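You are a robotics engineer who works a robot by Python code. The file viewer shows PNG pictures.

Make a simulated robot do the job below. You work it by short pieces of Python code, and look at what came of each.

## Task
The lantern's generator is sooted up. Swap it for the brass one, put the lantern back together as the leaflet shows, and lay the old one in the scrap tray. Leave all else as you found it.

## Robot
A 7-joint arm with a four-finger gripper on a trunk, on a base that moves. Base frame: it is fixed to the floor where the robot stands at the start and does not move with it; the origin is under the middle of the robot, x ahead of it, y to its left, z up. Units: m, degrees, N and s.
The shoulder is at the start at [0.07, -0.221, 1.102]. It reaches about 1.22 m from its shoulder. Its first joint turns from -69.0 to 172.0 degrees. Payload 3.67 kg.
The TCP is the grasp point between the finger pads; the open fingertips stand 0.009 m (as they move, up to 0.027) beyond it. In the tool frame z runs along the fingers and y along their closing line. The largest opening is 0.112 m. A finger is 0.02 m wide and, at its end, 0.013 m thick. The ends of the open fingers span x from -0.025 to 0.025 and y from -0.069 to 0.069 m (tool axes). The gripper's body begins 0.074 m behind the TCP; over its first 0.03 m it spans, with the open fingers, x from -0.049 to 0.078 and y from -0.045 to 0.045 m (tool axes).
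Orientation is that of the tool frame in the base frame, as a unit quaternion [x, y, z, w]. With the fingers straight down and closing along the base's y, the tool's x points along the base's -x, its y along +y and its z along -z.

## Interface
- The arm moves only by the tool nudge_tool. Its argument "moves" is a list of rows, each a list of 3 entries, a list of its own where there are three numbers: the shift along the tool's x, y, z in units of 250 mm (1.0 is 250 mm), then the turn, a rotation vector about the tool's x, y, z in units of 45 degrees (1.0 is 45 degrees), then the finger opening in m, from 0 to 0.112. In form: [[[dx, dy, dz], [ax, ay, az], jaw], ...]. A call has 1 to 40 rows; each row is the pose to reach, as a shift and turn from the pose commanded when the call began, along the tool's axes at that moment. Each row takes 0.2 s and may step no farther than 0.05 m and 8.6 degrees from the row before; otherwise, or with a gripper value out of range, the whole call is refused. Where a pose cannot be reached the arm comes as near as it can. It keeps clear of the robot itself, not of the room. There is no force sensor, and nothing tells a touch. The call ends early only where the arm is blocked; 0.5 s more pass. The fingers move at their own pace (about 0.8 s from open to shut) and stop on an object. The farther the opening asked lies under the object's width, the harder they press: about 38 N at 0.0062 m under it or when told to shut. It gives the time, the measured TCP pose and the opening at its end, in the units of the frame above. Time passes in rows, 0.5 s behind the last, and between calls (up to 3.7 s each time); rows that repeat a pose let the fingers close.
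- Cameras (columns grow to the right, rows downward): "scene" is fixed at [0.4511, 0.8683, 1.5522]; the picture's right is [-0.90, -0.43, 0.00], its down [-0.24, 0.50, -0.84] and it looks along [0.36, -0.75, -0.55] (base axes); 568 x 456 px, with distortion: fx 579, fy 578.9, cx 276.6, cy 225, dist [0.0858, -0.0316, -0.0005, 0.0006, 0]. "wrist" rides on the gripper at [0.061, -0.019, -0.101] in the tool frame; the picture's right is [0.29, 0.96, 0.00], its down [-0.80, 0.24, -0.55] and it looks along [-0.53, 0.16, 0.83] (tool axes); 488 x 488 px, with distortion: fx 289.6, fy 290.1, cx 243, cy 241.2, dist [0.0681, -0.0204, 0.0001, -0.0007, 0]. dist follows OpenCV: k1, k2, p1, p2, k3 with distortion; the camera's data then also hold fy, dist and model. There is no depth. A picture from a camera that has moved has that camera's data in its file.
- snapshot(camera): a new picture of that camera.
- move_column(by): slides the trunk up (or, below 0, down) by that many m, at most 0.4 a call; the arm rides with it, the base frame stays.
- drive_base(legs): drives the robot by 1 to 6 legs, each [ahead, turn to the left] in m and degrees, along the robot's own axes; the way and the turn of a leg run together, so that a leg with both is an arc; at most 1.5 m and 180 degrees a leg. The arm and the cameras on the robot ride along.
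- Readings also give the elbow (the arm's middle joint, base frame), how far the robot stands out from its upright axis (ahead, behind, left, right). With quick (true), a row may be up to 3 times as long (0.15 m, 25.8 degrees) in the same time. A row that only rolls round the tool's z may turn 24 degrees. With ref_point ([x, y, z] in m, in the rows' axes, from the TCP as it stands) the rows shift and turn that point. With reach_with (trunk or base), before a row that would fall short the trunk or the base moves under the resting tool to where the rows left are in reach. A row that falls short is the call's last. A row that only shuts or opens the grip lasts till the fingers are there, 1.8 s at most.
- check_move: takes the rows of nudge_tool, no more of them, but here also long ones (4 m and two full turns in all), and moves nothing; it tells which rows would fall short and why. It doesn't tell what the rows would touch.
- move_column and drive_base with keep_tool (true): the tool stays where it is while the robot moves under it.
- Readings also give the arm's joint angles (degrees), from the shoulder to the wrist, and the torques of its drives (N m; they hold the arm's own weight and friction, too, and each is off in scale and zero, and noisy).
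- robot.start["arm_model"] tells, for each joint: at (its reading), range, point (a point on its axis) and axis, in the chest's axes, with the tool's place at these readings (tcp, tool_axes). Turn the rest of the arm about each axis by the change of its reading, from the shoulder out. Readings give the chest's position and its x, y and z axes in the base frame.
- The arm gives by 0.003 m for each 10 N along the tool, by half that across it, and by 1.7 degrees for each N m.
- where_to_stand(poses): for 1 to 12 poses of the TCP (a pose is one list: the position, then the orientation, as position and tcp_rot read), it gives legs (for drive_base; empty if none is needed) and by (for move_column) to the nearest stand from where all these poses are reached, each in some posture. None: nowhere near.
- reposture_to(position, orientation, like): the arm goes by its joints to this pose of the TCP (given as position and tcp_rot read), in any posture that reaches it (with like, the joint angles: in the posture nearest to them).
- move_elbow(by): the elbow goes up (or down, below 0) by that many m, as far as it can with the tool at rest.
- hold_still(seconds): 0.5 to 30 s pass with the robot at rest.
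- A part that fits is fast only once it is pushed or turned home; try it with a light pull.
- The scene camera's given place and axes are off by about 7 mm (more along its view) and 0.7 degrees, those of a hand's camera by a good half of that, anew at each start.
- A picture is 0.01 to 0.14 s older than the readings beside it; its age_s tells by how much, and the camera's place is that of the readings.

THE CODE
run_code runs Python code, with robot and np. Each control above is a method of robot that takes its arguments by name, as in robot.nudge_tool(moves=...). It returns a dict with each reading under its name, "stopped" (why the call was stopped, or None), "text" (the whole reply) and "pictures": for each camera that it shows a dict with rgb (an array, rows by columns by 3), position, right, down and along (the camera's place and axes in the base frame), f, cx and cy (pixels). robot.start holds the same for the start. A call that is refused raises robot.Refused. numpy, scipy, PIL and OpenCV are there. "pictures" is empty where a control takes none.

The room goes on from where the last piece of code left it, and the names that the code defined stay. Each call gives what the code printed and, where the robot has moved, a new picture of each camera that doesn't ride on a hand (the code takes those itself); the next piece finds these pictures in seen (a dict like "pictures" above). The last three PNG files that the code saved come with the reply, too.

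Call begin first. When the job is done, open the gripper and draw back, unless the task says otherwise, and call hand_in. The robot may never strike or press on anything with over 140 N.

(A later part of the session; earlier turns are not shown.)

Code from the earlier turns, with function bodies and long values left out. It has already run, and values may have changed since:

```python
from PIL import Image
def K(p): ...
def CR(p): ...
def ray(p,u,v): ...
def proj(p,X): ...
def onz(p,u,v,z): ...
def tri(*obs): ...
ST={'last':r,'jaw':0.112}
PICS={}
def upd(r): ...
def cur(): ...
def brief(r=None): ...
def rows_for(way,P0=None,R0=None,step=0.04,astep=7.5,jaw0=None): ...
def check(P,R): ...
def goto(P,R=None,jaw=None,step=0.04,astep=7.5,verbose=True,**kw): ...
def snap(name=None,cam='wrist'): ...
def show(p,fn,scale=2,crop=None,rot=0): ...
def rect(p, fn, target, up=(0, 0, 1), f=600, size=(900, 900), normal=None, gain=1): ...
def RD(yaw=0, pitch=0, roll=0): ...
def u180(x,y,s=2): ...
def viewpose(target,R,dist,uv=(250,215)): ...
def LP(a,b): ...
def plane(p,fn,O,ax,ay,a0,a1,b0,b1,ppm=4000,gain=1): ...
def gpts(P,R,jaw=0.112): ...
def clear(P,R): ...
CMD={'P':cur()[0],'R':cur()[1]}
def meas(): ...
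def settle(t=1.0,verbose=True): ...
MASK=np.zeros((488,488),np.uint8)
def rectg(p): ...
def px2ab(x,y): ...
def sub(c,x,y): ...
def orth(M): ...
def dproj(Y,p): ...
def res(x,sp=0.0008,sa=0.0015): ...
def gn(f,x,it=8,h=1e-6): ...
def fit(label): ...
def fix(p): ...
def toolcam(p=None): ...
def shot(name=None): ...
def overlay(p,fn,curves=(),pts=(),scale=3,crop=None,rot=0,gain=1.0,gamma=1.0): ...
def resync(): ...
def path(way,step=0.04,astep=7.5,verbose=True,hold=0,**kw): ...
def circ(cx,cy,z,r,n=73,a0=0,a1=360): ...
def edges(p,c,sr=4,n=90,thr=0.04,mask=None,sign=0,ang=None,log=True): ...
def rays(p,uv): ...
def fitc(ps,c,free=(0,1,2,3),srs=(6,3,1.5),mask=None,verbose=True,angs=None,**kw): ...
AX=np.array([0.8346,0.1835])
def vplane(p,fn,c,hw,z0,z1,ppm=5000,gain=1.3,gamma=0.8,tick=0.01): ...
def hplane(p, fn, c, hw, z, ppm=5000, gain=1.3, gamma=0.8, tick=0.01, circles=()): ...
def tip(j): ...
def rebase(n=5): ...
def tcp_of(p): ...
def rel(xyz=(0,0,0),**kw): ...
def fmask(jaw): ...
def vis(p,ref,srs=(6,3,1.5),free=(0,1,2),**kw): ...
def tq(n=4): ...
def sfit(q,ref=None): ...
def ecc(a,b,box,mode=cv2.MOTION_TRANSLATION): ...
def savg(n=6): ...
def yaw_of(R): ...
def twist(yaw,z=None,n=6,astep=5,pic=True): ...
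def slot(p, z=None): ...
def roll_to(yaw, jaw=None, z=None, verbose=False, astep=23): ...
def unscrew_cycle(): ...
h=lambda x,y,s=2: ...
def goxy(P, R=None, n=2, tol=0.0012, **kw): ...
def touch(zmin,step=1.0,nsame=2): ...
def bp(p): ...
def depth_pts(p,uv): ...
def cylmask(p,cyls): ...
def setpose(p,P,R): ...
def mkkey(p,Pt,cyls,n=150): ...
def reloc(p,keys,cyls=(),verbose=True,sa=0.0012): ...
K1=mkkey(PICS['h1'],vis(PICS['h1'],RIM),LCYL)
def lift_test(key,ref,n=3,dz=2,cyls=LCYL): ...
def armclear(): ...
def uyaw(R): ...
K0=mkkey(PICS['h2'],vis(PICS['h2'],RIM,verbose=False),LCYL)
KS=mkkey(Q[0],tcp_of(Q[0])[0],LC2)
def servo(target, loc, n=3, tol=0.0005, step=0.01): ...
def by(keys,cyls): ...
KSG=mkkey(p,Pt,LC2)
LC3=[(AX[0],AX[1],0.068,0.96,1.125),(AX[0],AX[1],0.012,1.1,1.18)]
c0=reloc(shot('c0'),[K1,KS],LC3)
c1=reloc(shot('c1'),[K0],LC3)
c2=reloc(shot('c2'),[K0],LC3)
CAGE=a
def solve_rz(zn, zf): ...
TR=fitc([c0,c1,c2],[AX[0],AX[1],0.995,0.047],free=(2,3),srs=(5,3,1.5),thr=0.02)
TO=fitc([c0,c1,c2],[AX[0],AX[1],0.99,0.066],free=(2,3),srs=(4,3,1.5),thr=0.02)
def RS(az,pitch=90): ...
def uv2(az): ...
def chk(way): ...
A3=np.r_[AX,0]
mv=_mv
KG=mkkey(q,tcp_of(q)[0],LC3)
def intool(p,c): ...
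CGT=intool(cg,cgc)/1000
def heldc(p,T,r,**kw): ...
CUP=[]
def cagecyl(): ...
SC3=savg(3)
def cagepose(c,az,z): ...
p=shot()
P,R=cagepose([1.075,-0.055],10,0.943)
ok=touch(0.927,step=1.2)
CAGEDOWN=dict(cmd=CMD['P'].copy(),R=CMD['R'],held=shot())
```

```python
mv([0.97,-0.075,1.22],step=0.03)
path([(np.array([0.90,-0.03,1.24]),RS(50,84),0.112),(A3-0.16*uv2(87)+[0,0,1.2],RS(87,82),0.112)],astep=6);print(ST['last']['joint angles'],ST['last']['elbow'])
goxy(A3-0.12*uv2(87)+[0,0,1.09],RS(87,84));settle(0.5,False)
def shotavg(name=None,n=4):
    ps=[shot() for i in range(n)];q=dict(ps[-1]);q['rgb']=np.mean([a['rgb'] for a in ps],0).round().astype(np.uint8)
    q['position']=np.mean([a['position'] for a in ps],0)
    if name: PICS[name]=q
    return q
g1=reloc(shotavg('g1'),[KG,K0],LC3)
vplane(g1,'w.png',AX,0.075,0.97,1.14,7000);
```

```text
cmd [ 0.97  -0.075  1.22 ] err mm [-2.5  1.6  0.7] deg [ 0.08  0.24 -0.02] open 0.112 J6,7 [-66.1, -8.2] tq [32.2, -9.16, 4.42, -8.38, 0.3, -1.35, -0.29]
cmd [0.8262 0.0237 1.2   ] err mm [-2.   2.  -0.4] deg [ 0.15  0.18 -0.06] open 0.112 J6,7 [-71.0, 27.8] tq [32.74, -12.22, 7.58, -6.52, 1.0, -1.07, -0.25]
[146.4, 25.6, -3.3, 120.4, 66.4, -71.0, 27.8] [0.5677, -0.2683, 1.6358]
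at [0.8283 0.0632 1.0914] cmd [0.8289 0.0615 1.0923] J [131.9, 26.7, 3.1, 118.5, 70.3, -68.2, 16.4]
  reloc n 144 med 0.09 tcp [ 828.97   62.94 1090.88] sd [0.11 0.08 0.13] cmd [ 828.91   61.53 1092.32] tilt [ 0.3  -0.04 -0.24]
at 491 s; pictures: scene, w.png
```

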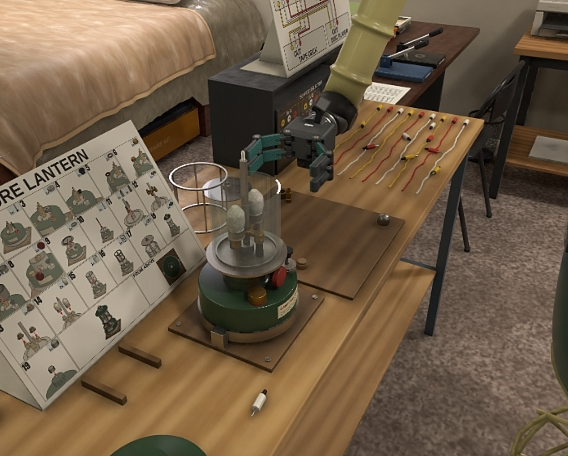

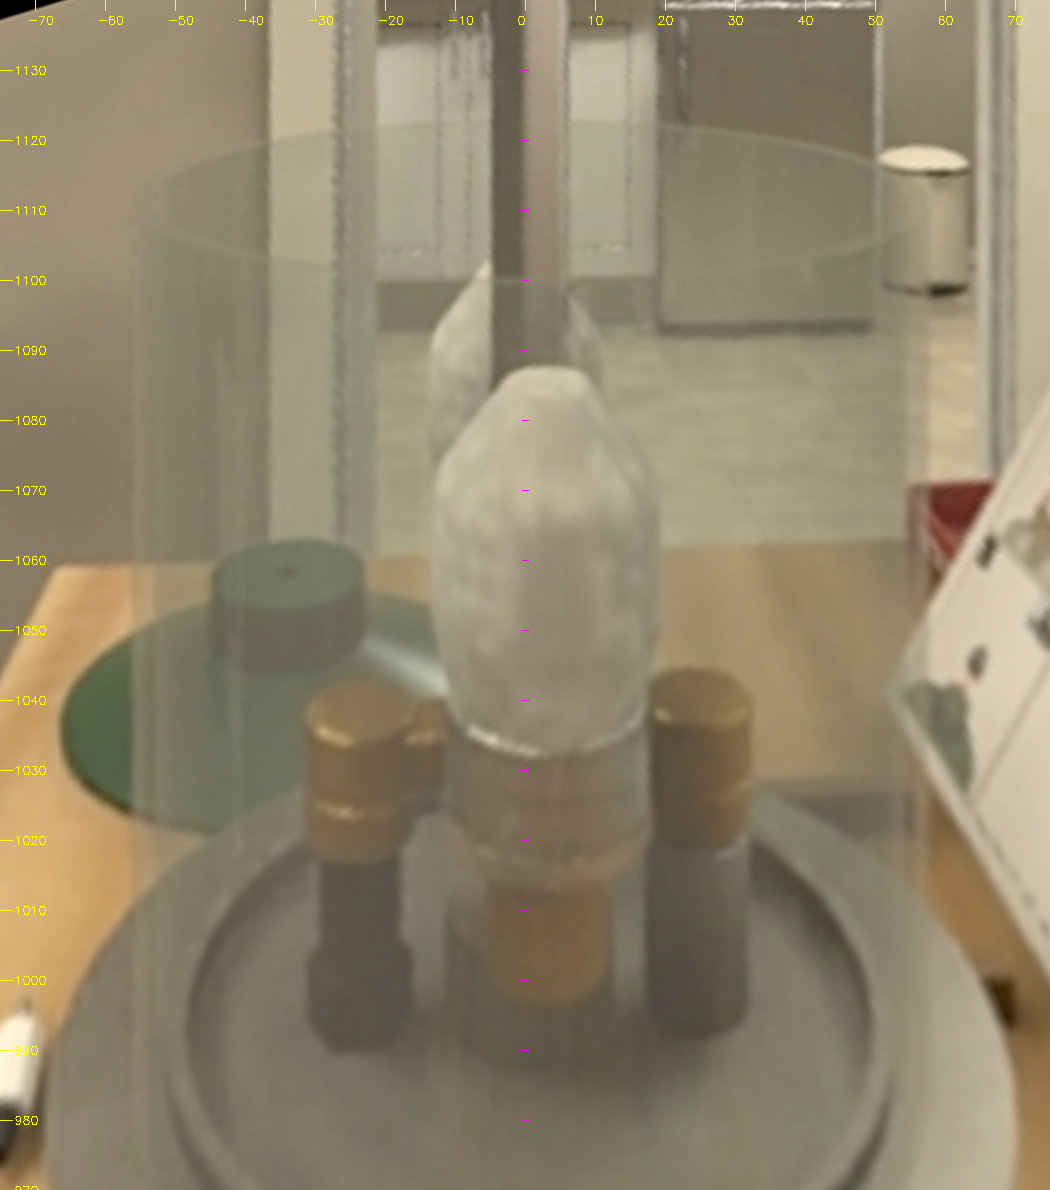

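```python
mv([0.80,-0.02,1.38],RS(87,75),step=0.03)
def repost(P,R,like):
    r=upd(robot.reposture_to(position=list(map(float,P)),orientation=list(map(float,R.as_quat())),like=like));CMD['P'],CMD['R']=np.array(P,float),R
    print(r['stopped'],r['position'],r['tcp_rot'],r['joint angles'],r['elbow']);return r
repost([0.80,0.0,1.38],RD(-90),[118,40,84,108,110,98,-25])
mv([AX[0],AX[1],1.22],RD(-90));settle(0.5)
```

```text
cmd [ 0.8  -0.02  1.38] err mm [-1.1 -0.2 -0.7] deg [ 0.23  0.09 -0.19] open 0.112 J6,7 [-77.3, 48.5] tq [23.06, -12.86, 5.76, -12.05, 1.61, -0.91, -0.14]
None [0.8008, 0.0001, 1.3796] [0.707, 0.707, 0.0, -0.001] [131.8, 48.6, 78.0, 111.1, 122.7, 98.9, -26.5] [0.5651, -0.4079, 1.5066]
cmd [0.8346 0.1835 1.22  ] err mm [ 0.5 -0.6 -0.1] deg [-0.    0.16 -0.  ] open 0.112 J6,7 [82.1, -14.1] tq [40.29, -1.78, 19.61, -7.03, 0.43, 0.12, -0.24]
   settled err [ 0.7  0.3 -0.8] [-0.    0.16 -0.  ] open 0.112
at 502 s; pictures: scene
```

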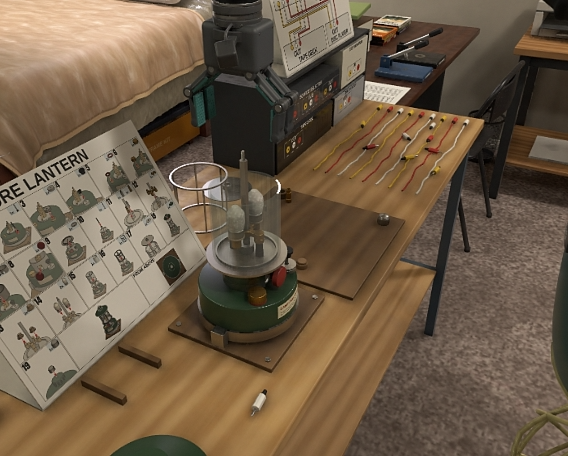

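```python
KT=[K1,KS,KSG,mkkey(c0,tcp_of(c0)[0],LC3)]
LC4=[(AX[0],AX[1],0.058,0.99,1.12),(AX[0],AX[1],0.012,1.1,1.18)]
mv([AX[0],AX[1],1.135],step=0.015)
p,Pt=servo([AX[0],AX[1],1.129],by(KT,LC4),tol=0.0004,n=4);q=reloc(shotavg(),KT,LC4)
GL=np.array([AX[0],AX[1],1.115,0.055])
fitc([q],TR,free=(0,1,2),srs=(3,1.5),mask=MASK,thr=0.02);fitc([q],GL,free=(0,1),srs=(2,1.2),mask=MASK,thr=0.006)
overlay(q,'w.png',scale=2.5,gamma=0.7,curves=[circ(*GL,a0=a,a1=a+10,n=4) for a in range(0,360,30)]);
```

```text
key feats 75 on leaflet 66
cmd [0.8346 0.1835 1.135 ] err mm [0.7 1.2 0.1] deg [-0.    0.16 -0.  ] open 0.112 J6,7 [76.8, -11.9] tq [41.19, -1.83, 18.27, -4.45, 0.19, 0.39, -0.23]
  reloc n 83 med 0.18 tcp [ 835.27  184.7  1134.37] sd [0.26 0.26 0.2 ] cmd [ 834.6  183.5 1135. ] tilt [0.09 0.02 0.11]
  reloc n 78 med 0.23 tcp [ 834.12  183.64 1130.16] sd [0.26 0.26 0.2 ] cmd [ 834.03  182.48 1130.44] tilt [0.03 0.02 0.09]
  reloc n 78 med 0.21 tcp [ 834.37  183.37 1128.96] sd [0.26 0.26 0.2 ] cmd [ 834.44  182.36 1129.45] tilt [0.04 0.03 0.09]
  reloc n 78 med 0.21 tcp [ 834.38  183.35 1128.96] sd [0.26 0.26 0.2 ] cmd [ 834.44  182.36 1129.45] tilt [0.04 0.04 0.09]
circle [ 834.38  183.55 1001.53   47.73] n [78] med px 0.09
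circle [ 834.34  183.41 1115.     55.  ] n [77] med px 0.14
at 506 s; pictures: scene, w.png
```

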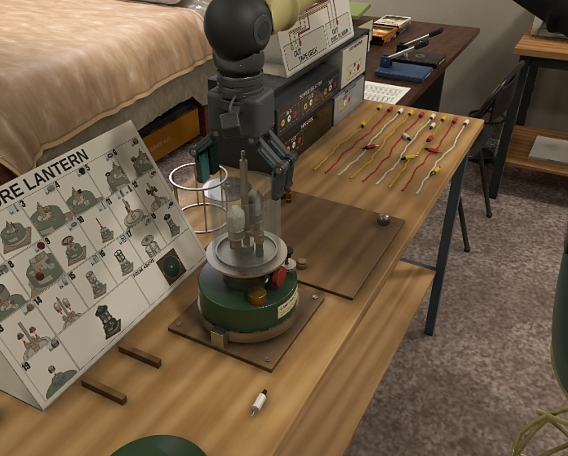

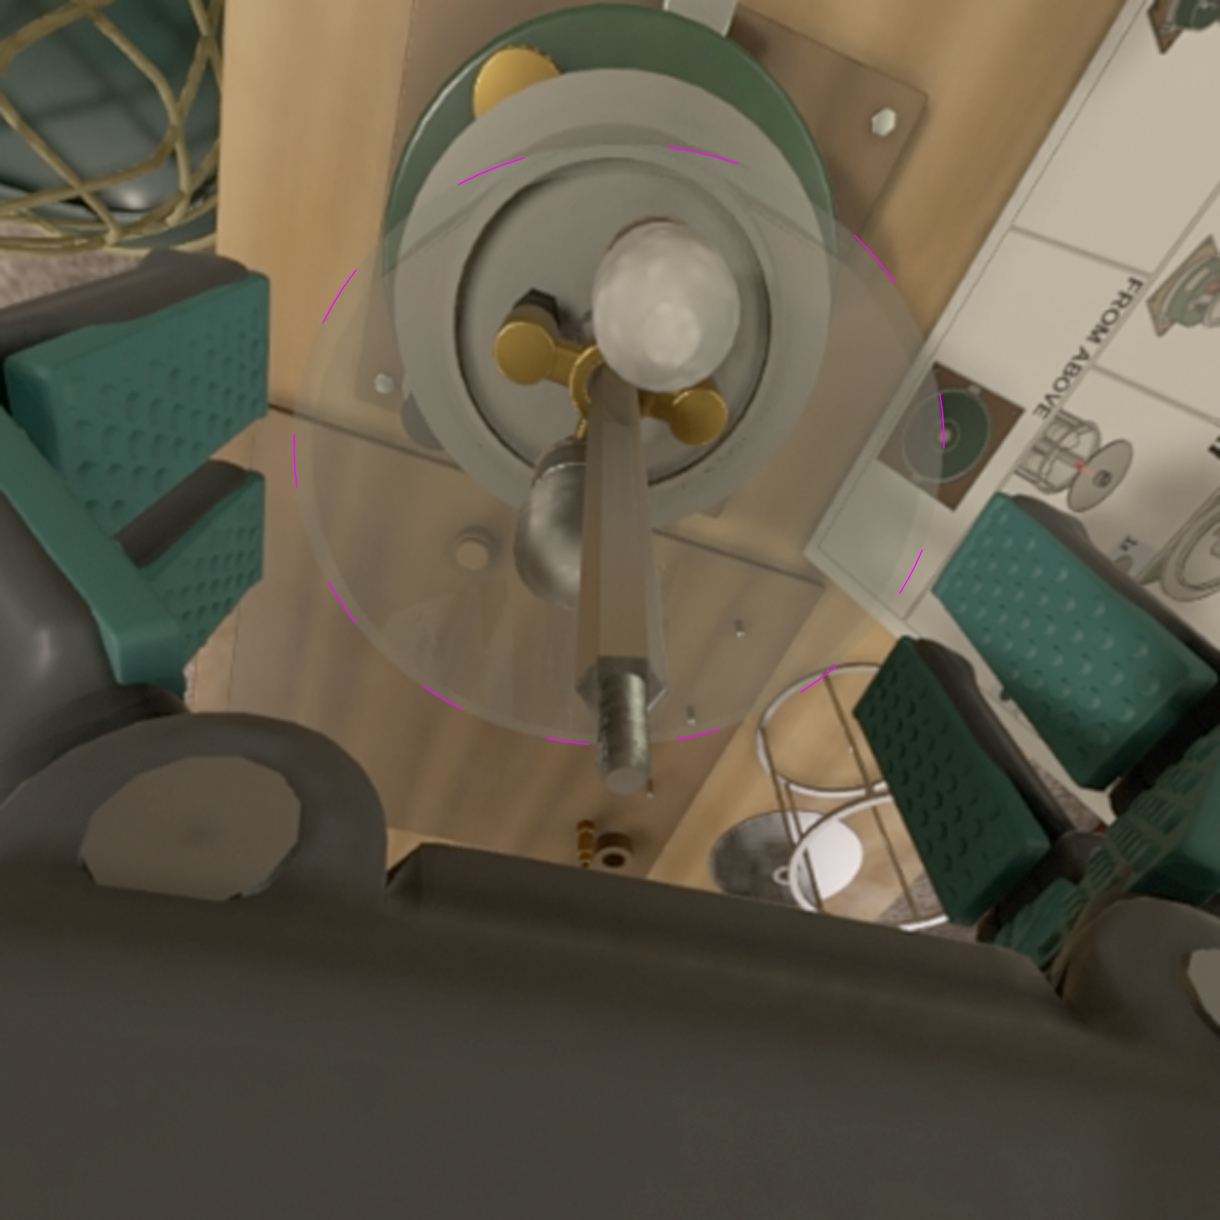

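```python
def visTR(p,verbose=True):
    c=fitc([p],TR,free=(0,1,2),srs=(3,1.5),mask=fmask(p['jaw']),thr=0.02,verbose=False);Pt=tcp_of(p)[0]-(c[:3]-TR[:3])
    if verbose: print('  TR tcp',(Pt*1000).round(2),'cmd',(p['cmd'][0]*1000).round(2),'tq',ST['last']['joint torques'][0])
    return Pt
for k in range(7):
    rel((0,0,-2.9),verbose=False);p=shot();Pt=visTR(p)
    if Pt[2]-CMD['P'][2]>0.0018: print('stall');break
    e=AX-Pt[:2]
    if np.abs(e).max()>0.0005: mv(CMD['P']+np.r_[e*0.6,0],verbose=False)
overlay(p,'w.png',scale=2.5,gamma=0.7);
```

```text
TR tcp [ 835.04  182.9  1126.3 ] cmd [ 834.44  182.36 1126.55] tq 42.14
  TR tcp [ 834.2   182.72 1123.54] cmd [ 834.17  182.71 1123.65] tq 41.53
  TR tcp [ 834.76  183.35 1121.23] cmd [ 834.42  183.18 1120.75] tq 41.68
  TR tcp [ 834.66  183.98 1118.38] cmd [ 834.42  183.18 1117.85] tq 42.65
  TR tcp [ 835.2   183.28 1115.57] cmd [ 834.42  183.18 1114.95] tq 41.35
  TR tcp [ 834.34  182.83 1113.03] cmd [ 834.06  183.31 1112.05] tq 41.96
  TR tcp [ 835.21  184.09 1108.9 ] cmd [ 834.21  183.72 1109.15] tq 40.54
at 513 s; pictures: scene, w.png
```

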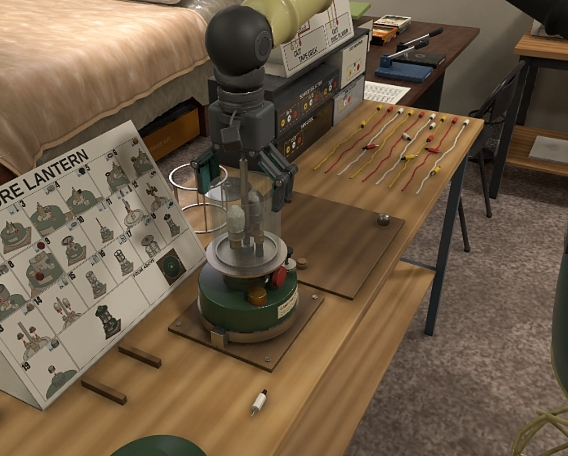

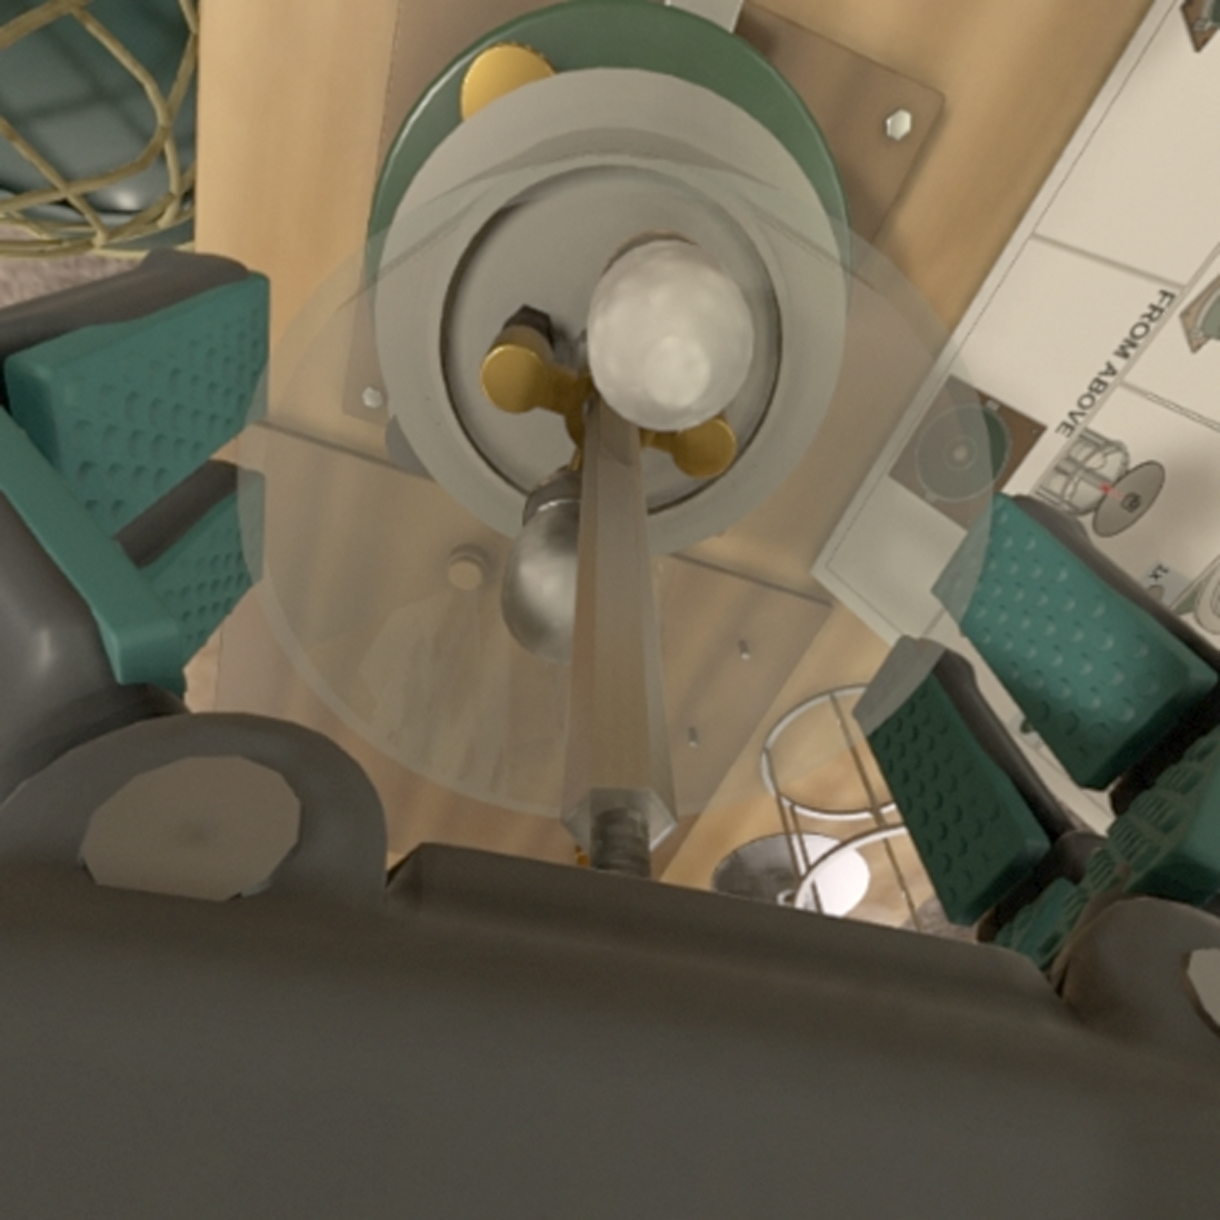

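```python
rel((-0.4,-0.4,0),verbose=False);mv(jaw=0.106,hold=3);settle(0.5);p=shotavg('gg');Pt=visTR(p)
gc=fitc([p],GL,free=(0,1,2),srs=(3,1.2),mask=MASK,thr=0.006);GLT=intool(p,gc)/1000;print(GLT)
for dz in (3,7):
    rel((0,0,dz),step=0.003,verbose=False);p=shotavg();visTR(p);heldc(p,GLT,0.055,thr=0.006,mask=MASK)
overlay(p,'w.png',scale=2,gamma=0.7);s=savg(3);overlay(s,'s.png',scale=6,crop=(190,140,320,300),gamma=0.7);
```

```text
cmd [0.8334 0.183  1.1092] err mm [-0.2  0.1  0.7] deg [ 0.16  0.   -0.  ] open 0.1082 J6,7 [75.0, -11.0] tq [42.41, -0.74, 18.05, -4.88, 0.16, 0.46, -0.07]
   settled err [-0.2  0.1  0.7] [ 0.16  0.   -0.  ] open 0.1082
  TR tcp [ 833.59  183.22 1109.71] cmd [ 833.44  182.96 1109.15] tq 41.27
circle [ 834.08  182.9  1114.43   55.  ] n [57] med px 0.1
[-0.0003 -0.0003 -0.0054]
  TR tcp [ 833.48  183.98 1111.59] cmd [ 833.44  182.96 1112.15] tq 43.33
   part in tool [-0.29 -0.31 -5.48] at [ 832.6  183.  1116.2] open 0.1082
  TR tcp [ 834.32  183.29 1118.78] cmd [ 833.44  182.96 1119.15] tq 42.32
   part in tool [-0.27 -0.3  -5.46] at [ 834.2  184.1 1124. ] open 0.1082
at 516 s; pictures: scene, w.png, s.png
```

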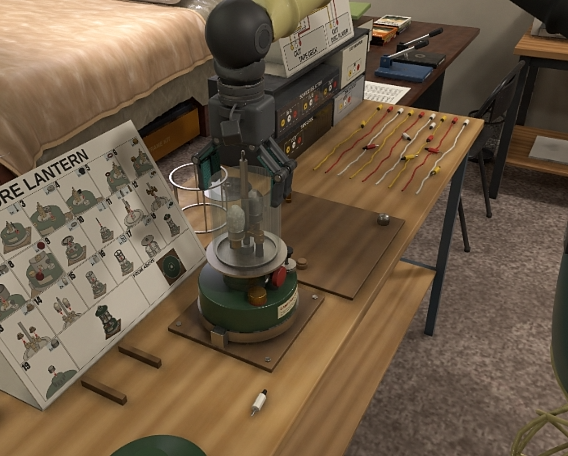

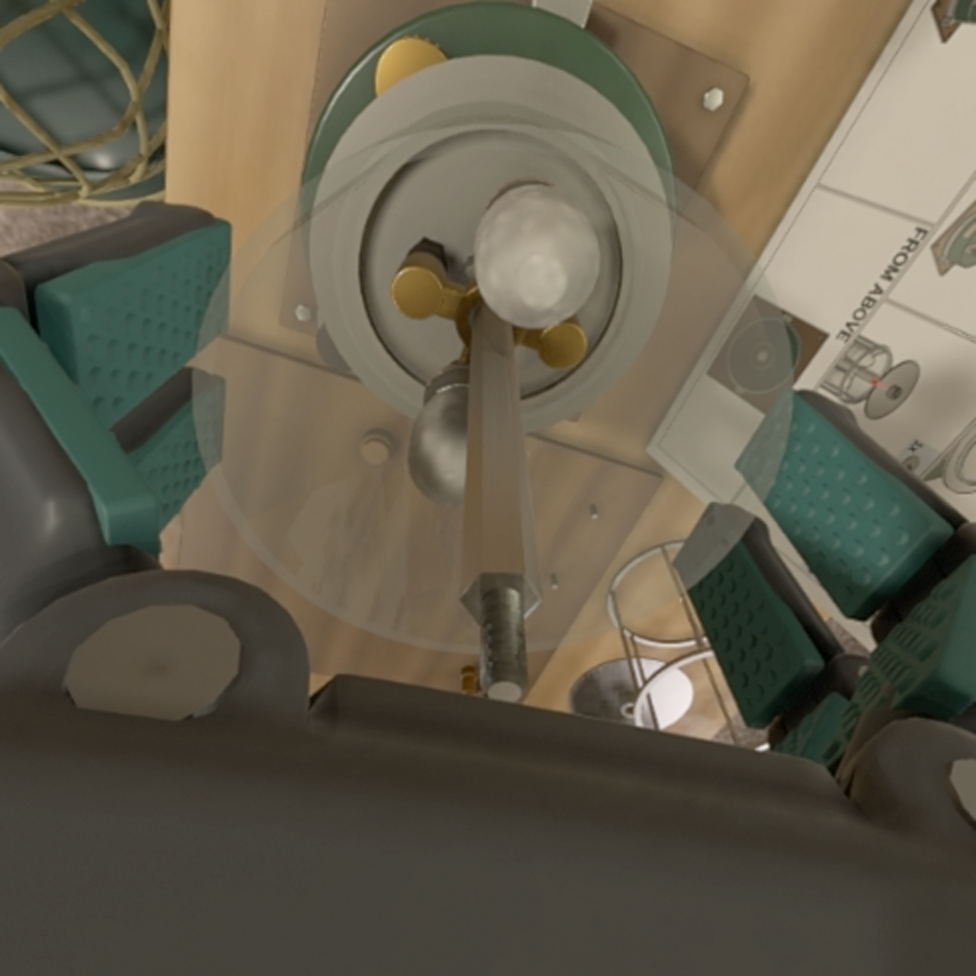

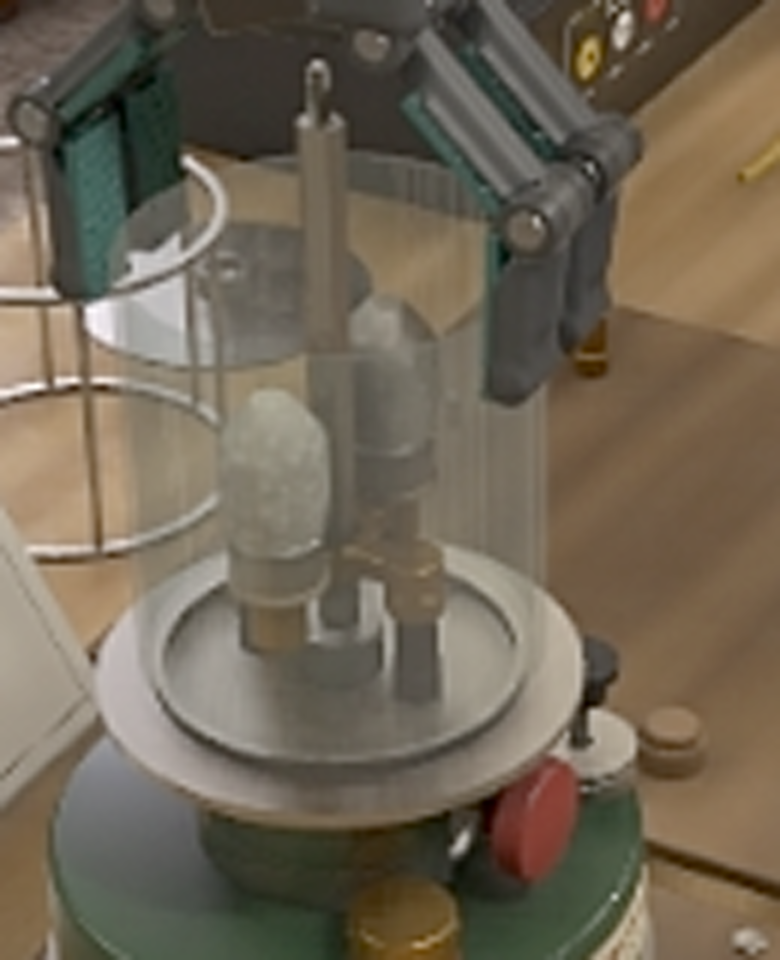

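```python
for k in range(3):
    rel((0,0,35),step=0.008,verbose=False);p=shotavg();Pt=visTR(p);heldc(p,GLT,0.055,thr=0.006,mask=MASK)
mv([0.834,0.183,1.32],step=0.015);p=shotavg();heldc(p,GLT,0.055,thr=0.006,mask=MASK)
mv([0.83,0.372,1.31],step=0.02);mv([0.83,0.372,1.15],step=0.02)
r=upd(robot.move_elbow(by=0.1));armclear();p=shotavg();heldc(p,GLT,0.055,thr=0.006,mask=MASK)
overlay(p,'w.png',scale=2,gamma=0.7,curves=[circ(0.83,0.372,0.86,0.055)]);
```

```text
TR tcp [ 833.02  183.59 1153.26] cmd [ 833.44  182.96 1154.15] tq 44.19
   part in tool [-0.3  -0.29 -5.51] at [ 832.2  183.6 1158.7] open 0.1082
  TR tcp [ 833.63  183.63 1188.04] cmd [ 833.44  182.96 1189.15] tq 40.78
   part in tool [-0.3  -0.32 -5.37] at [ 833.8  184.5 1193.7] open 0.1082
  TR tcp [ 833.72  183.34 1223.3 ] cmd [ 833.44  182.96 1224.15] tq 41.4
   part in tool [-0.29 -0.31 -5.43] at [ 833.4  183.7 1229.5] open 0.1082
cmd [0.834 0.183 1.32 ] err mm [-0.5 -0.4 -1.8] deg [ 0.  0. -0.] open 0.1082 J6,7 [89.0, -16.6] tq [39.15, -1.03, 18.13, -10.4, 0.3, 0.4, -0.32]
   part in tool [-0.27 -0.37 -5.51] at [ 833.4  182.6 1323.2] open 0.1082
cmd [0.83  0.372 1.31 ] err mm [-1.5  1.8  0.5] deg [ 0.  0. -0.] open 0.1082 J6,7 [86.2, -10.2] tq [44.26, 7.69, 18.29, -8.79, 0.28, 0.11, -0.13]
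cmd [0.83  0.372 1.15 ] err mm [-1.   2.8  1.2] deg [ 0.16  0.   -0.  ] open 0.1082 J6,7 [75.3, -5.9] tq [45.23, 6.27, 21.0, -6.69, 0.33, 0.46, -0.34]
elbow [ 0.6912 -0.0398  1.5775] forearm axis to lantern 0.260
   part in tool [-0.23 -0.31 -5.47] at [ 828.   374.5 1156.8] open 0.1082
at 528 s; pictures: scene, w.png
```

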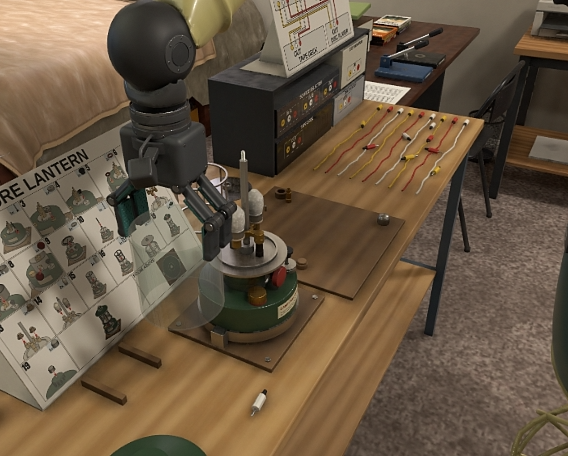

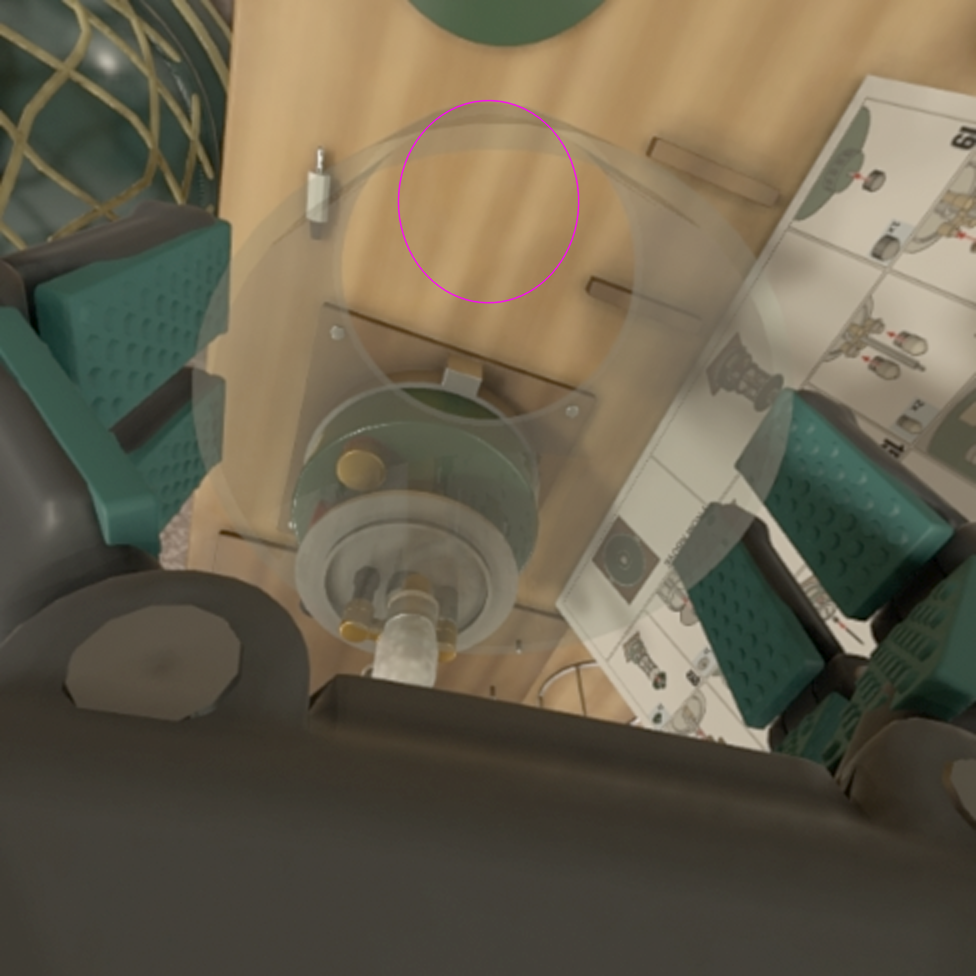

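```python
mv([0.828,0.375,1.04],step=0.02);armclear()
goxy([0.828,0.375,0.982],step=0.015);armclear();ok=touch(0.967,step=1.0)
assert ok
rel((0,0,1.8),verbose=False);GLD=dict(cmd=CMD['P'].copy(),held=shotavg())
mv(jaw=0.112,hold=3);settle(0.5);GLD['open']=shotavg();heldc(GLD['open'],GLT,0.055,thr=0.006,mask=MASK)
rel((0,0,22),step=0.004);GLD['up']=shotavg();heldc(GLD['up'],GLT+[0,0,0.022],0.055,thr=0.006,mask=MASK)
mv([0.828,0.375,1.27],step=0.03)
overlay(GLD['up'],'w.png',scale=2,gamma=0.7);
```

```text
cmd [0.828 0.375 1.04 ] err mm [-1.5  0.7  1. ] deg [ 0.16  0.   -0.  ] open 0.1082 J6,7 [53.8, -10.7] tq [45.18, 9.73, 14.41, -9.6, 0.58, 0.4, -0.36]
elbow [ 0.7219 -0.0123  1.53  ] forearm axis to lantern 0.179
at [0.8272 0.3754 0.9813] cmd [0.828 0.375 0.982] J [119.2, -1.7, 50.1, 99.7, 120.2, 49.7, -9.3]
elbow [0.7403 0.0072 1.4983] forearm axis to lantern 0.137
contact [(981.0, 981.3, 43.63), (980.0, 979.5, 45.39), (979.0, 978.5, 45.14), (978.0, 977.4, 44.36), (977.0, 976.2, 45.22), (976.0, 975.9, 45.38), (975.0, 975.1, 44.15), (974.0, 972.7, 44.24), (973.0, 972.2, 43.56), (972.0, 972.2, 43.28), (971.0, 973.3, 39.73), (970.0, 973.3, 37.73), (969.0, 973.1, 38.32)]
cmd [0.828  0.375  0.9708] err mm [1.1 0.6 0.6] deg [ 0.  0. -0.] open 0.1123 J6,7 [49.1, -8.9] tq [44.73, 9.44, 14.26, -7.55, 0.45, 0.2, -0.43]
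   settled err [1.  0.5 0.7] [ 0.  0. -0.] open 0.1123
   part in tool [-0.18 -1.01 -7.73] at [827.9 374.9 979.2] open 0.1123
cmd [0.828  0.375  0.9928] err mm [-1.5  0.2 -1.4] deg [ 0.16  0.   -0.  ] open 0.1123 J6,7 [50.2, -9.7] tq [43.44, 9.65, 14.27, -6.61, 0.34, 0.24, -0.42]
   part in tool [-0.26  0.37 16.58] at [828.7 374.6 975. ] open 0.1123
cmd [0.828 0.375 1.27 ] err mm [ 1.5  0.9 -0.2] deg [ 0.  0. -0.] open 0.1123 J6,7 [72.1, -18.1] tq [40.2, 9.03, 13.89, -10.84, 0.48, 0.39, -0.45]
at 544 s; pictures: scene, w.png
```

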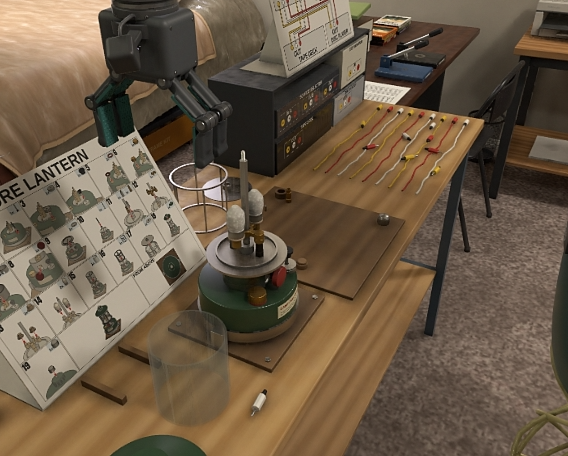

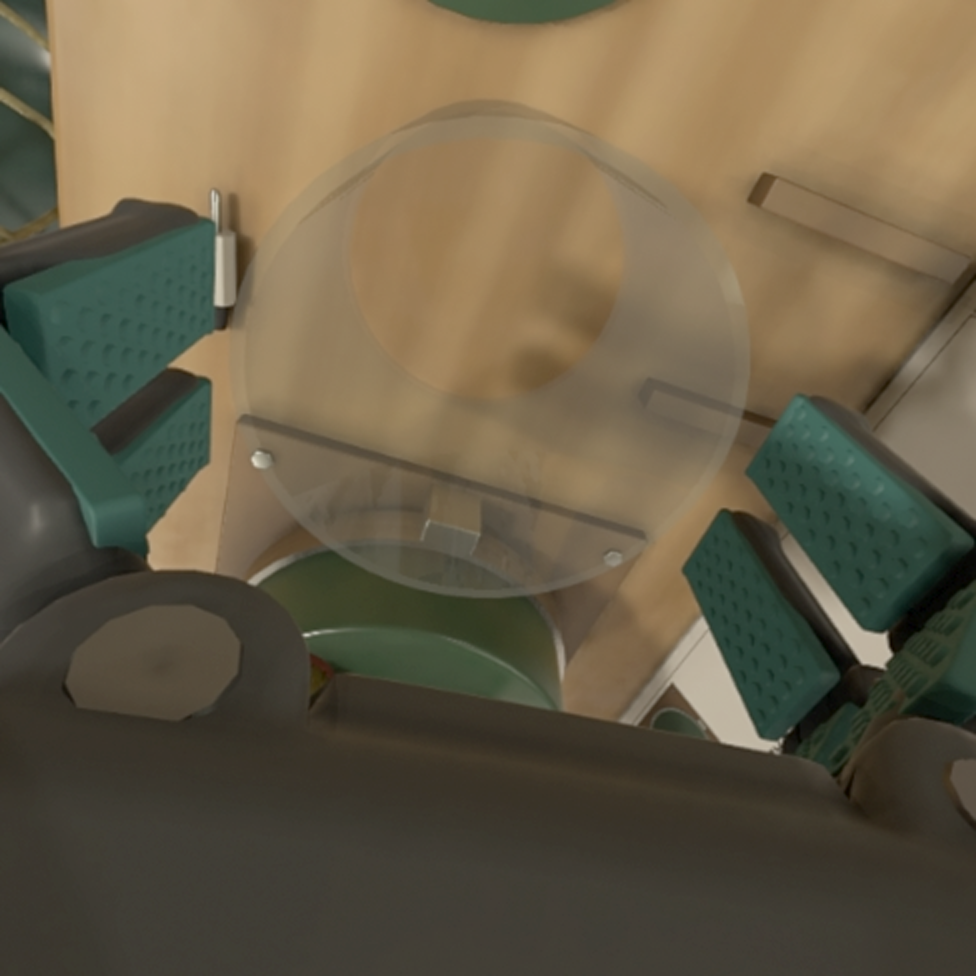

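```python
mv([0.76,0.22,1.27],RD(-45));mv([0.75,0.19,1.2],RD(-3,20));
mv([0.752,0.187,1.05],RD(-3,42),step=0.025);settle(0.5,False);m0=shotavg('m0');print(ST['last']['joint angles'])
LC5=[(AX[0],AX[1],0.046,0.99,1.10),(AX[0],AX[1],0.012,1.1,1.18),(AX[0],AX[1],0.085,0.86,1.0)]
m0=reloc(m0,[K0,KG],LC5)
vplane(m0,'w.png',AX,0.06,0.98,1.11,9000);overlay(m0,'l.png',scale=2,gamma=0.7,rot=180,curves=[circ(*TR),circ(*TO)]);
```

```text
cmd [0.76 0.22 1.27] err mm [-0.4  0.3  0.7] deg [ 0.21 -0.09  0.23] open 0.1123 J6,7 [76.2, -56.2] tq [33.64, -0.56, 15.65, -9.96, 0.44, 0.36, -0.41]
cmd [0.75 0.19 1.2 ] err mm [ 0.   0.8 -0.8] deg [ 0.14 -0.06  0.23] open 0.1123 J6,7 [69.8, -79.8] tq [31.96, -0.87, 14.89, -9.42, 0.01, 0.49, -0.23]
cmd [0.752 0.187 1.05 ] err mm [-0.1 -0.5  0.1] deg [ 0.34 -0.1   0.19] open 0.1123 J6,7 [75.0, -45.3] tq [33.63, 2.58, 12.53, -1.92, -0.51, 1.18, -0.26]
[122.8, 16.9, 52.8, 139.9, 54.4, 75.0, -45.3]
  reloc n 57 med 0.11 tcp [ 751.29  187.81 1049.81] sd [0.23 0.32 0.3 ] cmd [ 752.  187. 1050.] tilt [0.32 0.01 0.08]
at 551 s; pictures: scene, w.png, l.png
```

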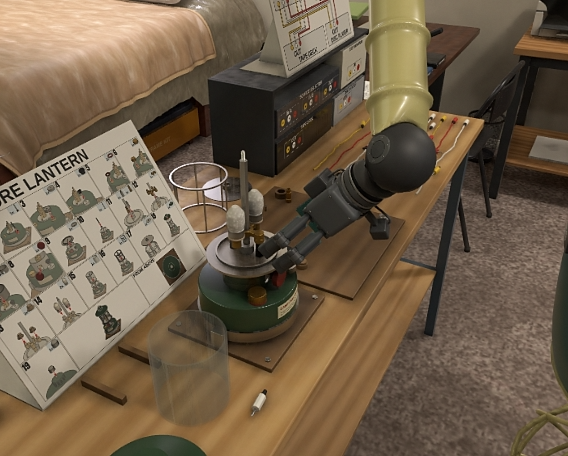

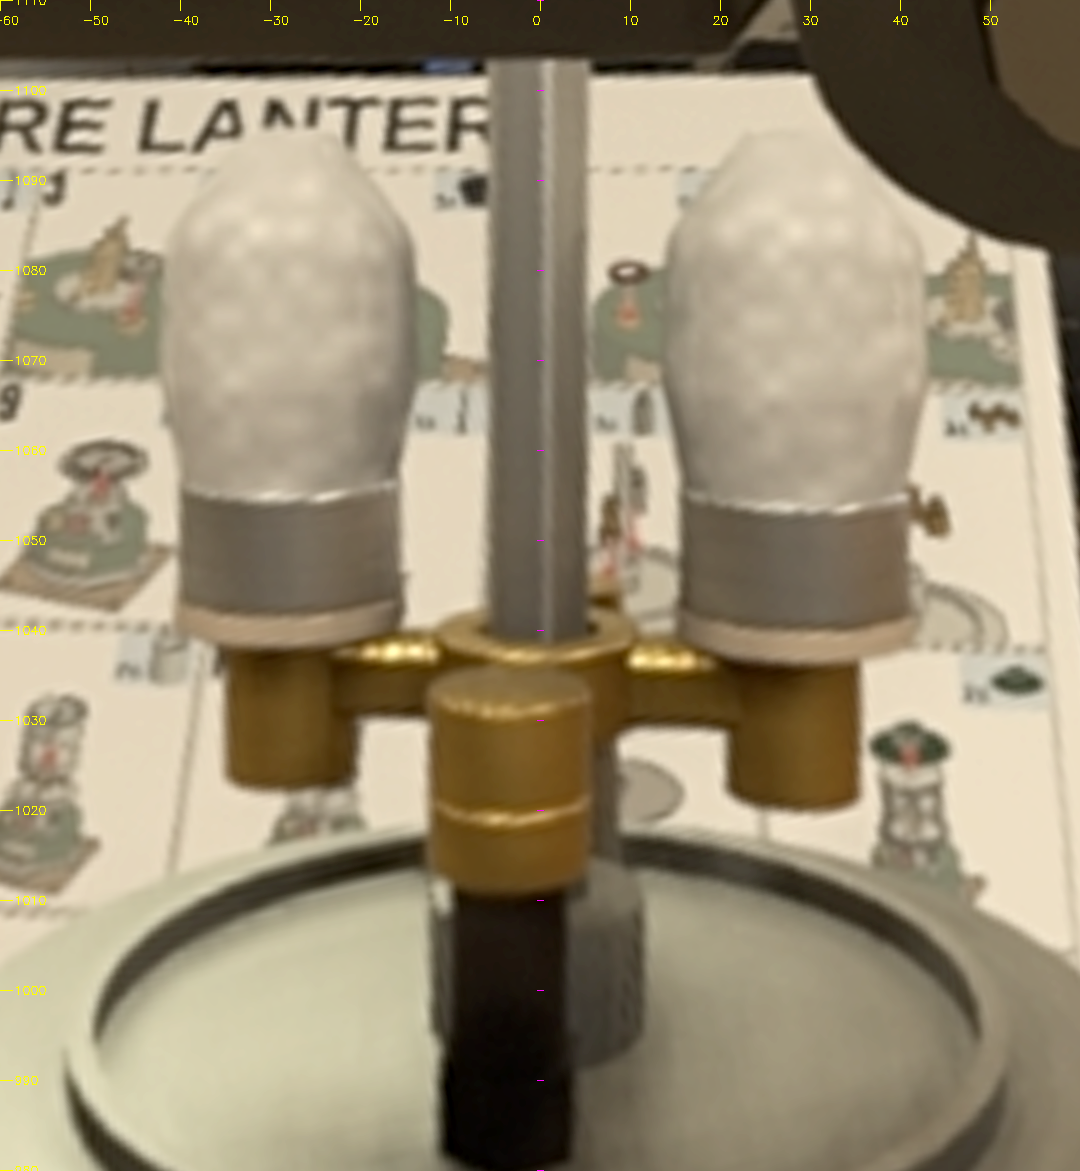

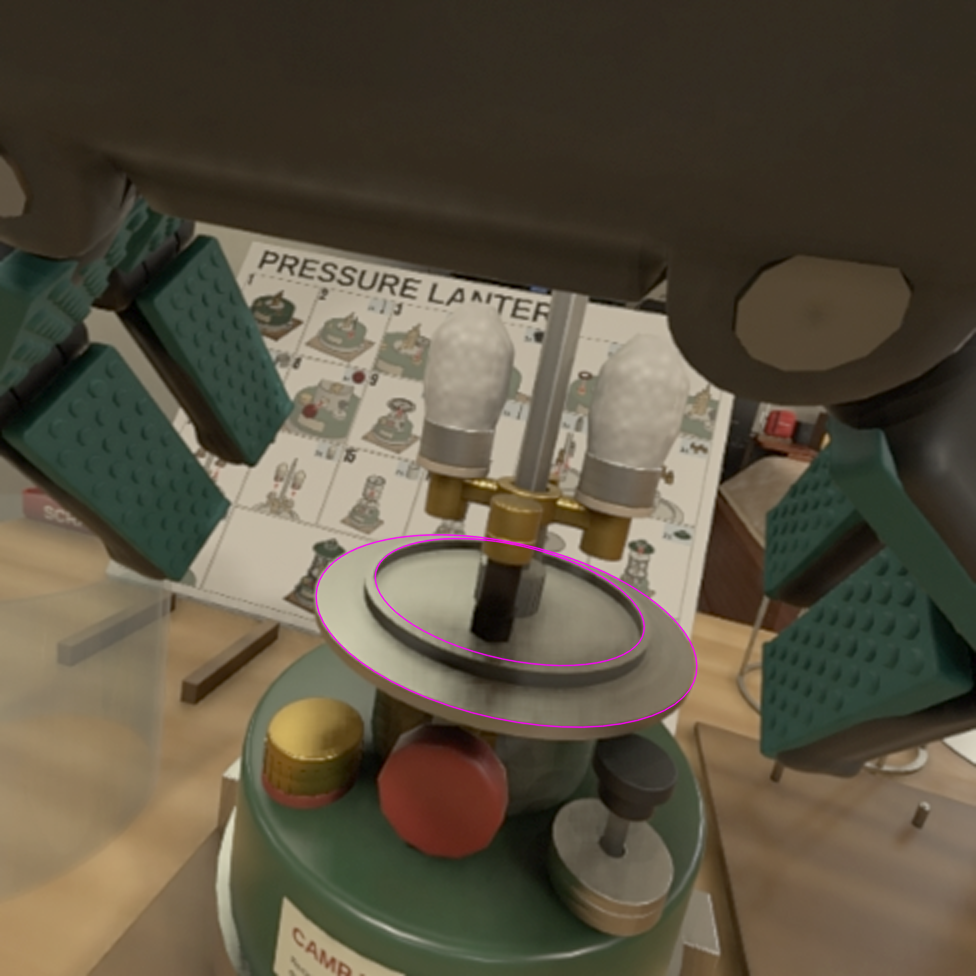

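```python
KM0=mkkey(m0,tcp_of(m0)[0],LC5)
mv([0.735,0.17,1.12],RD(-3,25),step=0.025);mv([0.76,0.02,1.22],RD(-45,0));mv([0.82,0.0,1.2],RD(-93))
Rm=RS(87,55);dM=uv2(87);zt=Rm.apply([0,0,1]);PM=A3-0.004*dM+[0,0,1.059]
mv(PM-0.09*zt,Rm,jaw=0.085,step=0.025);settle(0.5,False);m1=reloc(shotavg('m1'),[KG,K0,K1,KM0],LC5);visTR(m1);print(ST['last']['joint angles'],ST['last']['elbow'])
overlay(m1,'w.png',scale=2.5,gamma=0.7,curves=[circ(*TR),circ(*TO)]);
```

```text
key feats 47 on leaflet 41
cmd [0.735 0.17  1.12 ] err mm [-1.9 -1.3  1. ] deg [-0.17 -0.18  0.03] open 0.1123 J6,7 [65.8, -66.9] tq [31.16, -1.47, 12.98, -7.25, -0.18, 0.62, -0.49]
cmd [0.76 0.02 1.22] err mm [ 0.4 -2.4  0.5] deg [0.04 0.11 0.18] open 0.1123 J6,7 [78.0, -67.8] tq [29.97, -12.29, 15.5, -8.88, 0.38, 0.32, -0.39]
cmd [ 0.82 -0.    1.2 ] err mm [-1.4  0.5  1. ] deg [-0.25 -0.07 -0.08] open 0.1123 J6,7 [73.1, -27.0] tq [31.36, -12.06, 16.85, -7.73, 0.22, 0.26, -0.36]
cmd [0.8305 0.1059 1.1106] err mm [ 1.  -1.8 -0.5] deg [-0.27  0.34  0.25] open 0.0845 J6,7 [32.1, -51.9] tq [33.45, -7.19, 20.1, -0.58, 1.02, -0.49, -0.25]
  reloc n 94 med 0.20 tcp [ 831.09  105.14 1108.95] sd [0.23 0.14 0.22] cmd [ 830.53  105.88 1110.62] tilt [-0.01  0.13  0.04]
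  TR tcp [ 830.82  105.45 1109.76] cmd [ 830.53  105.88 1110.62] tq 33.57
[108.3, 59.1, 64.7, 121.9, 134.6, 32.0, -52.0] [0.5667, -0.4703, 1.3405]
at 560 s; pictures: scene, w.png
```

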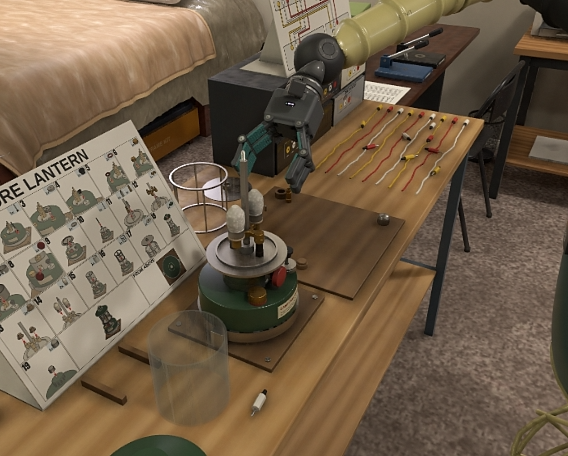

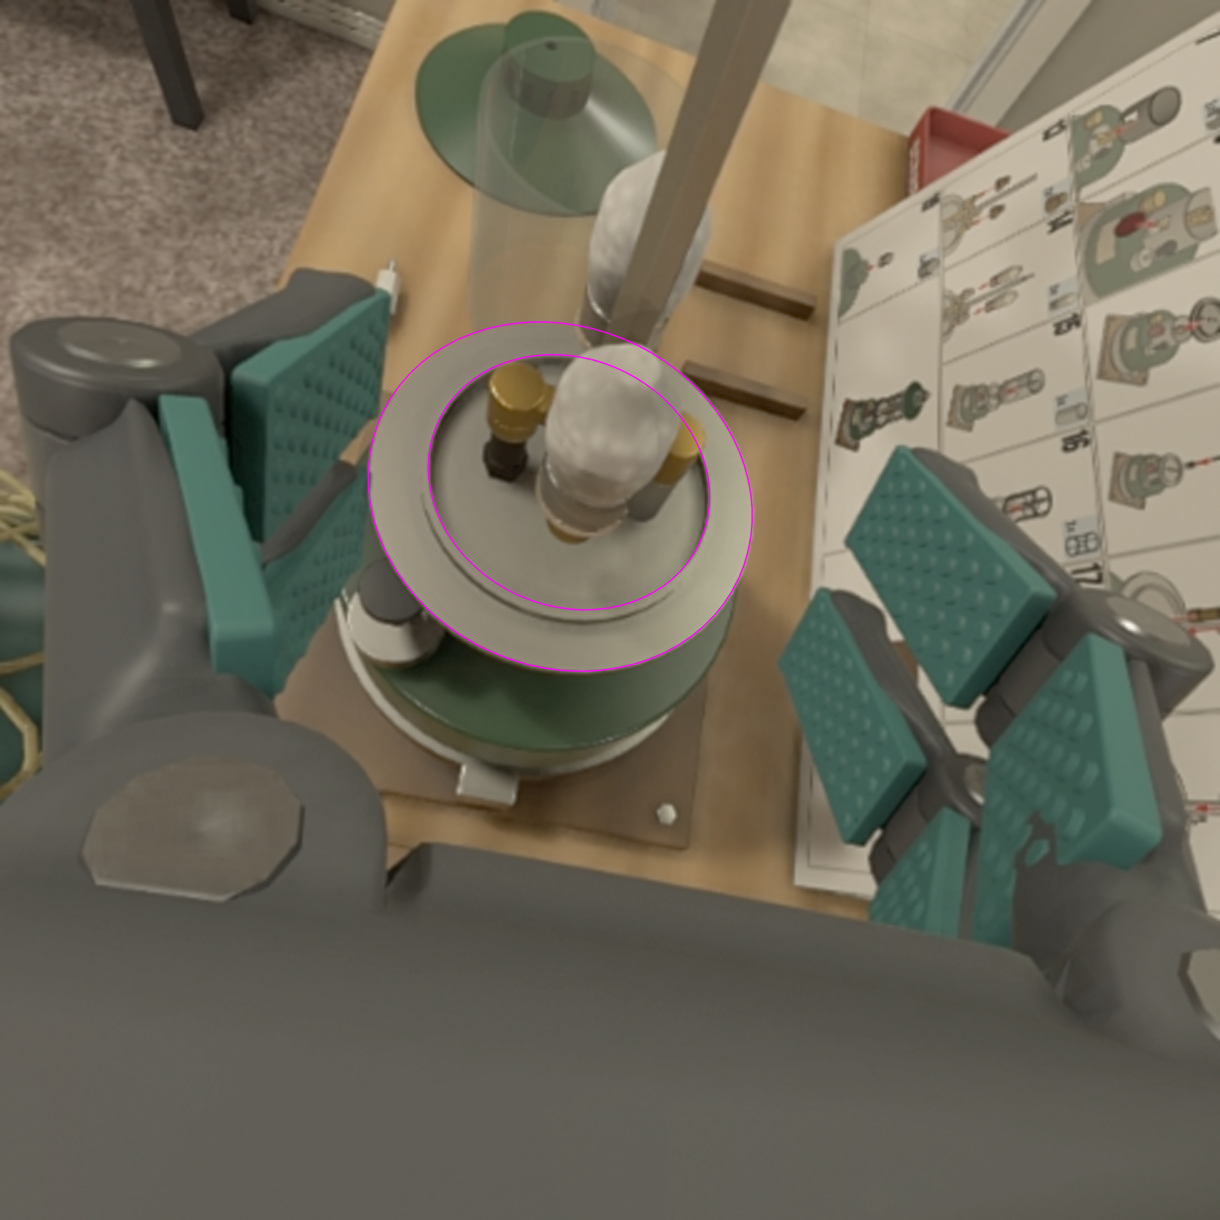

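```python
KM1=mkkey(m1,tcp_of(m1)[0],LC5)
SF=fitc([c0,c1,c2,m1],[AX[0]-0.024,AX[1]+0.0013,1.040,0.0078],srs=(3,1.5,1.2),thr=0.03)
SB=fitc([c0,c1],[AX[0]+0.024,AX[1]-0.0013,SF[2],0.0075],free=(0,1,3),srs=(3,1.5,1.2),thr=0.03)
print('az',np.degrees(np.arctan2(*(SB[:2]-SF[:2])[::-1])),'mid',(SB+SF)/2,np.linalg.norm(SB[:2]-SF[:2]))
mv(PM-0.035*zt,step=0.012);settle(0.5,False);m2=reloc(shotavg('m2'),[KM1,KG,K0],LC5)
overlay(m2,'w.png',scale=2.5,gamma=0.7,curves=[circ(*TR),circ(*SF),circ(*SB)]);s=savg(3);overlay(s,'s.png',scale=6,crop=(190,90,350,290),gamma=0.7);
```

```text
key feats 96 on leaflet 92
circle [ 810.79  184.84 1039.23    7.82] n [72, 81, 63, 75] med px 0.23
circle [ 858.8   181.76 1039.23    7.79] n [66, 45] med px 0.28
az -3.6787360826497983 mid [0.8348 0.1833 1.0392 0.0078] 0.04810925979492539
cmd [0.8329 0.1509 1.0791] err mm [-0.9 -0.4 -1.5] deg [-0.05  0.19  0.18] open 0.0845 J6,7 [25.9, -49.4] tq [35.87, -3.71, 18.57, -1.24, 0.77, -0.61, -0.37]
  reloc n 85 med 0.14 tcp [ 832.21  152.1  1075.98] sd [0.23 0.11 0.21] cmd [ 832.89  150.87 1079.08] tilt [-0.01 -0.05  0.03]
at 562 s; pictures: scene, w.png, s.png
```

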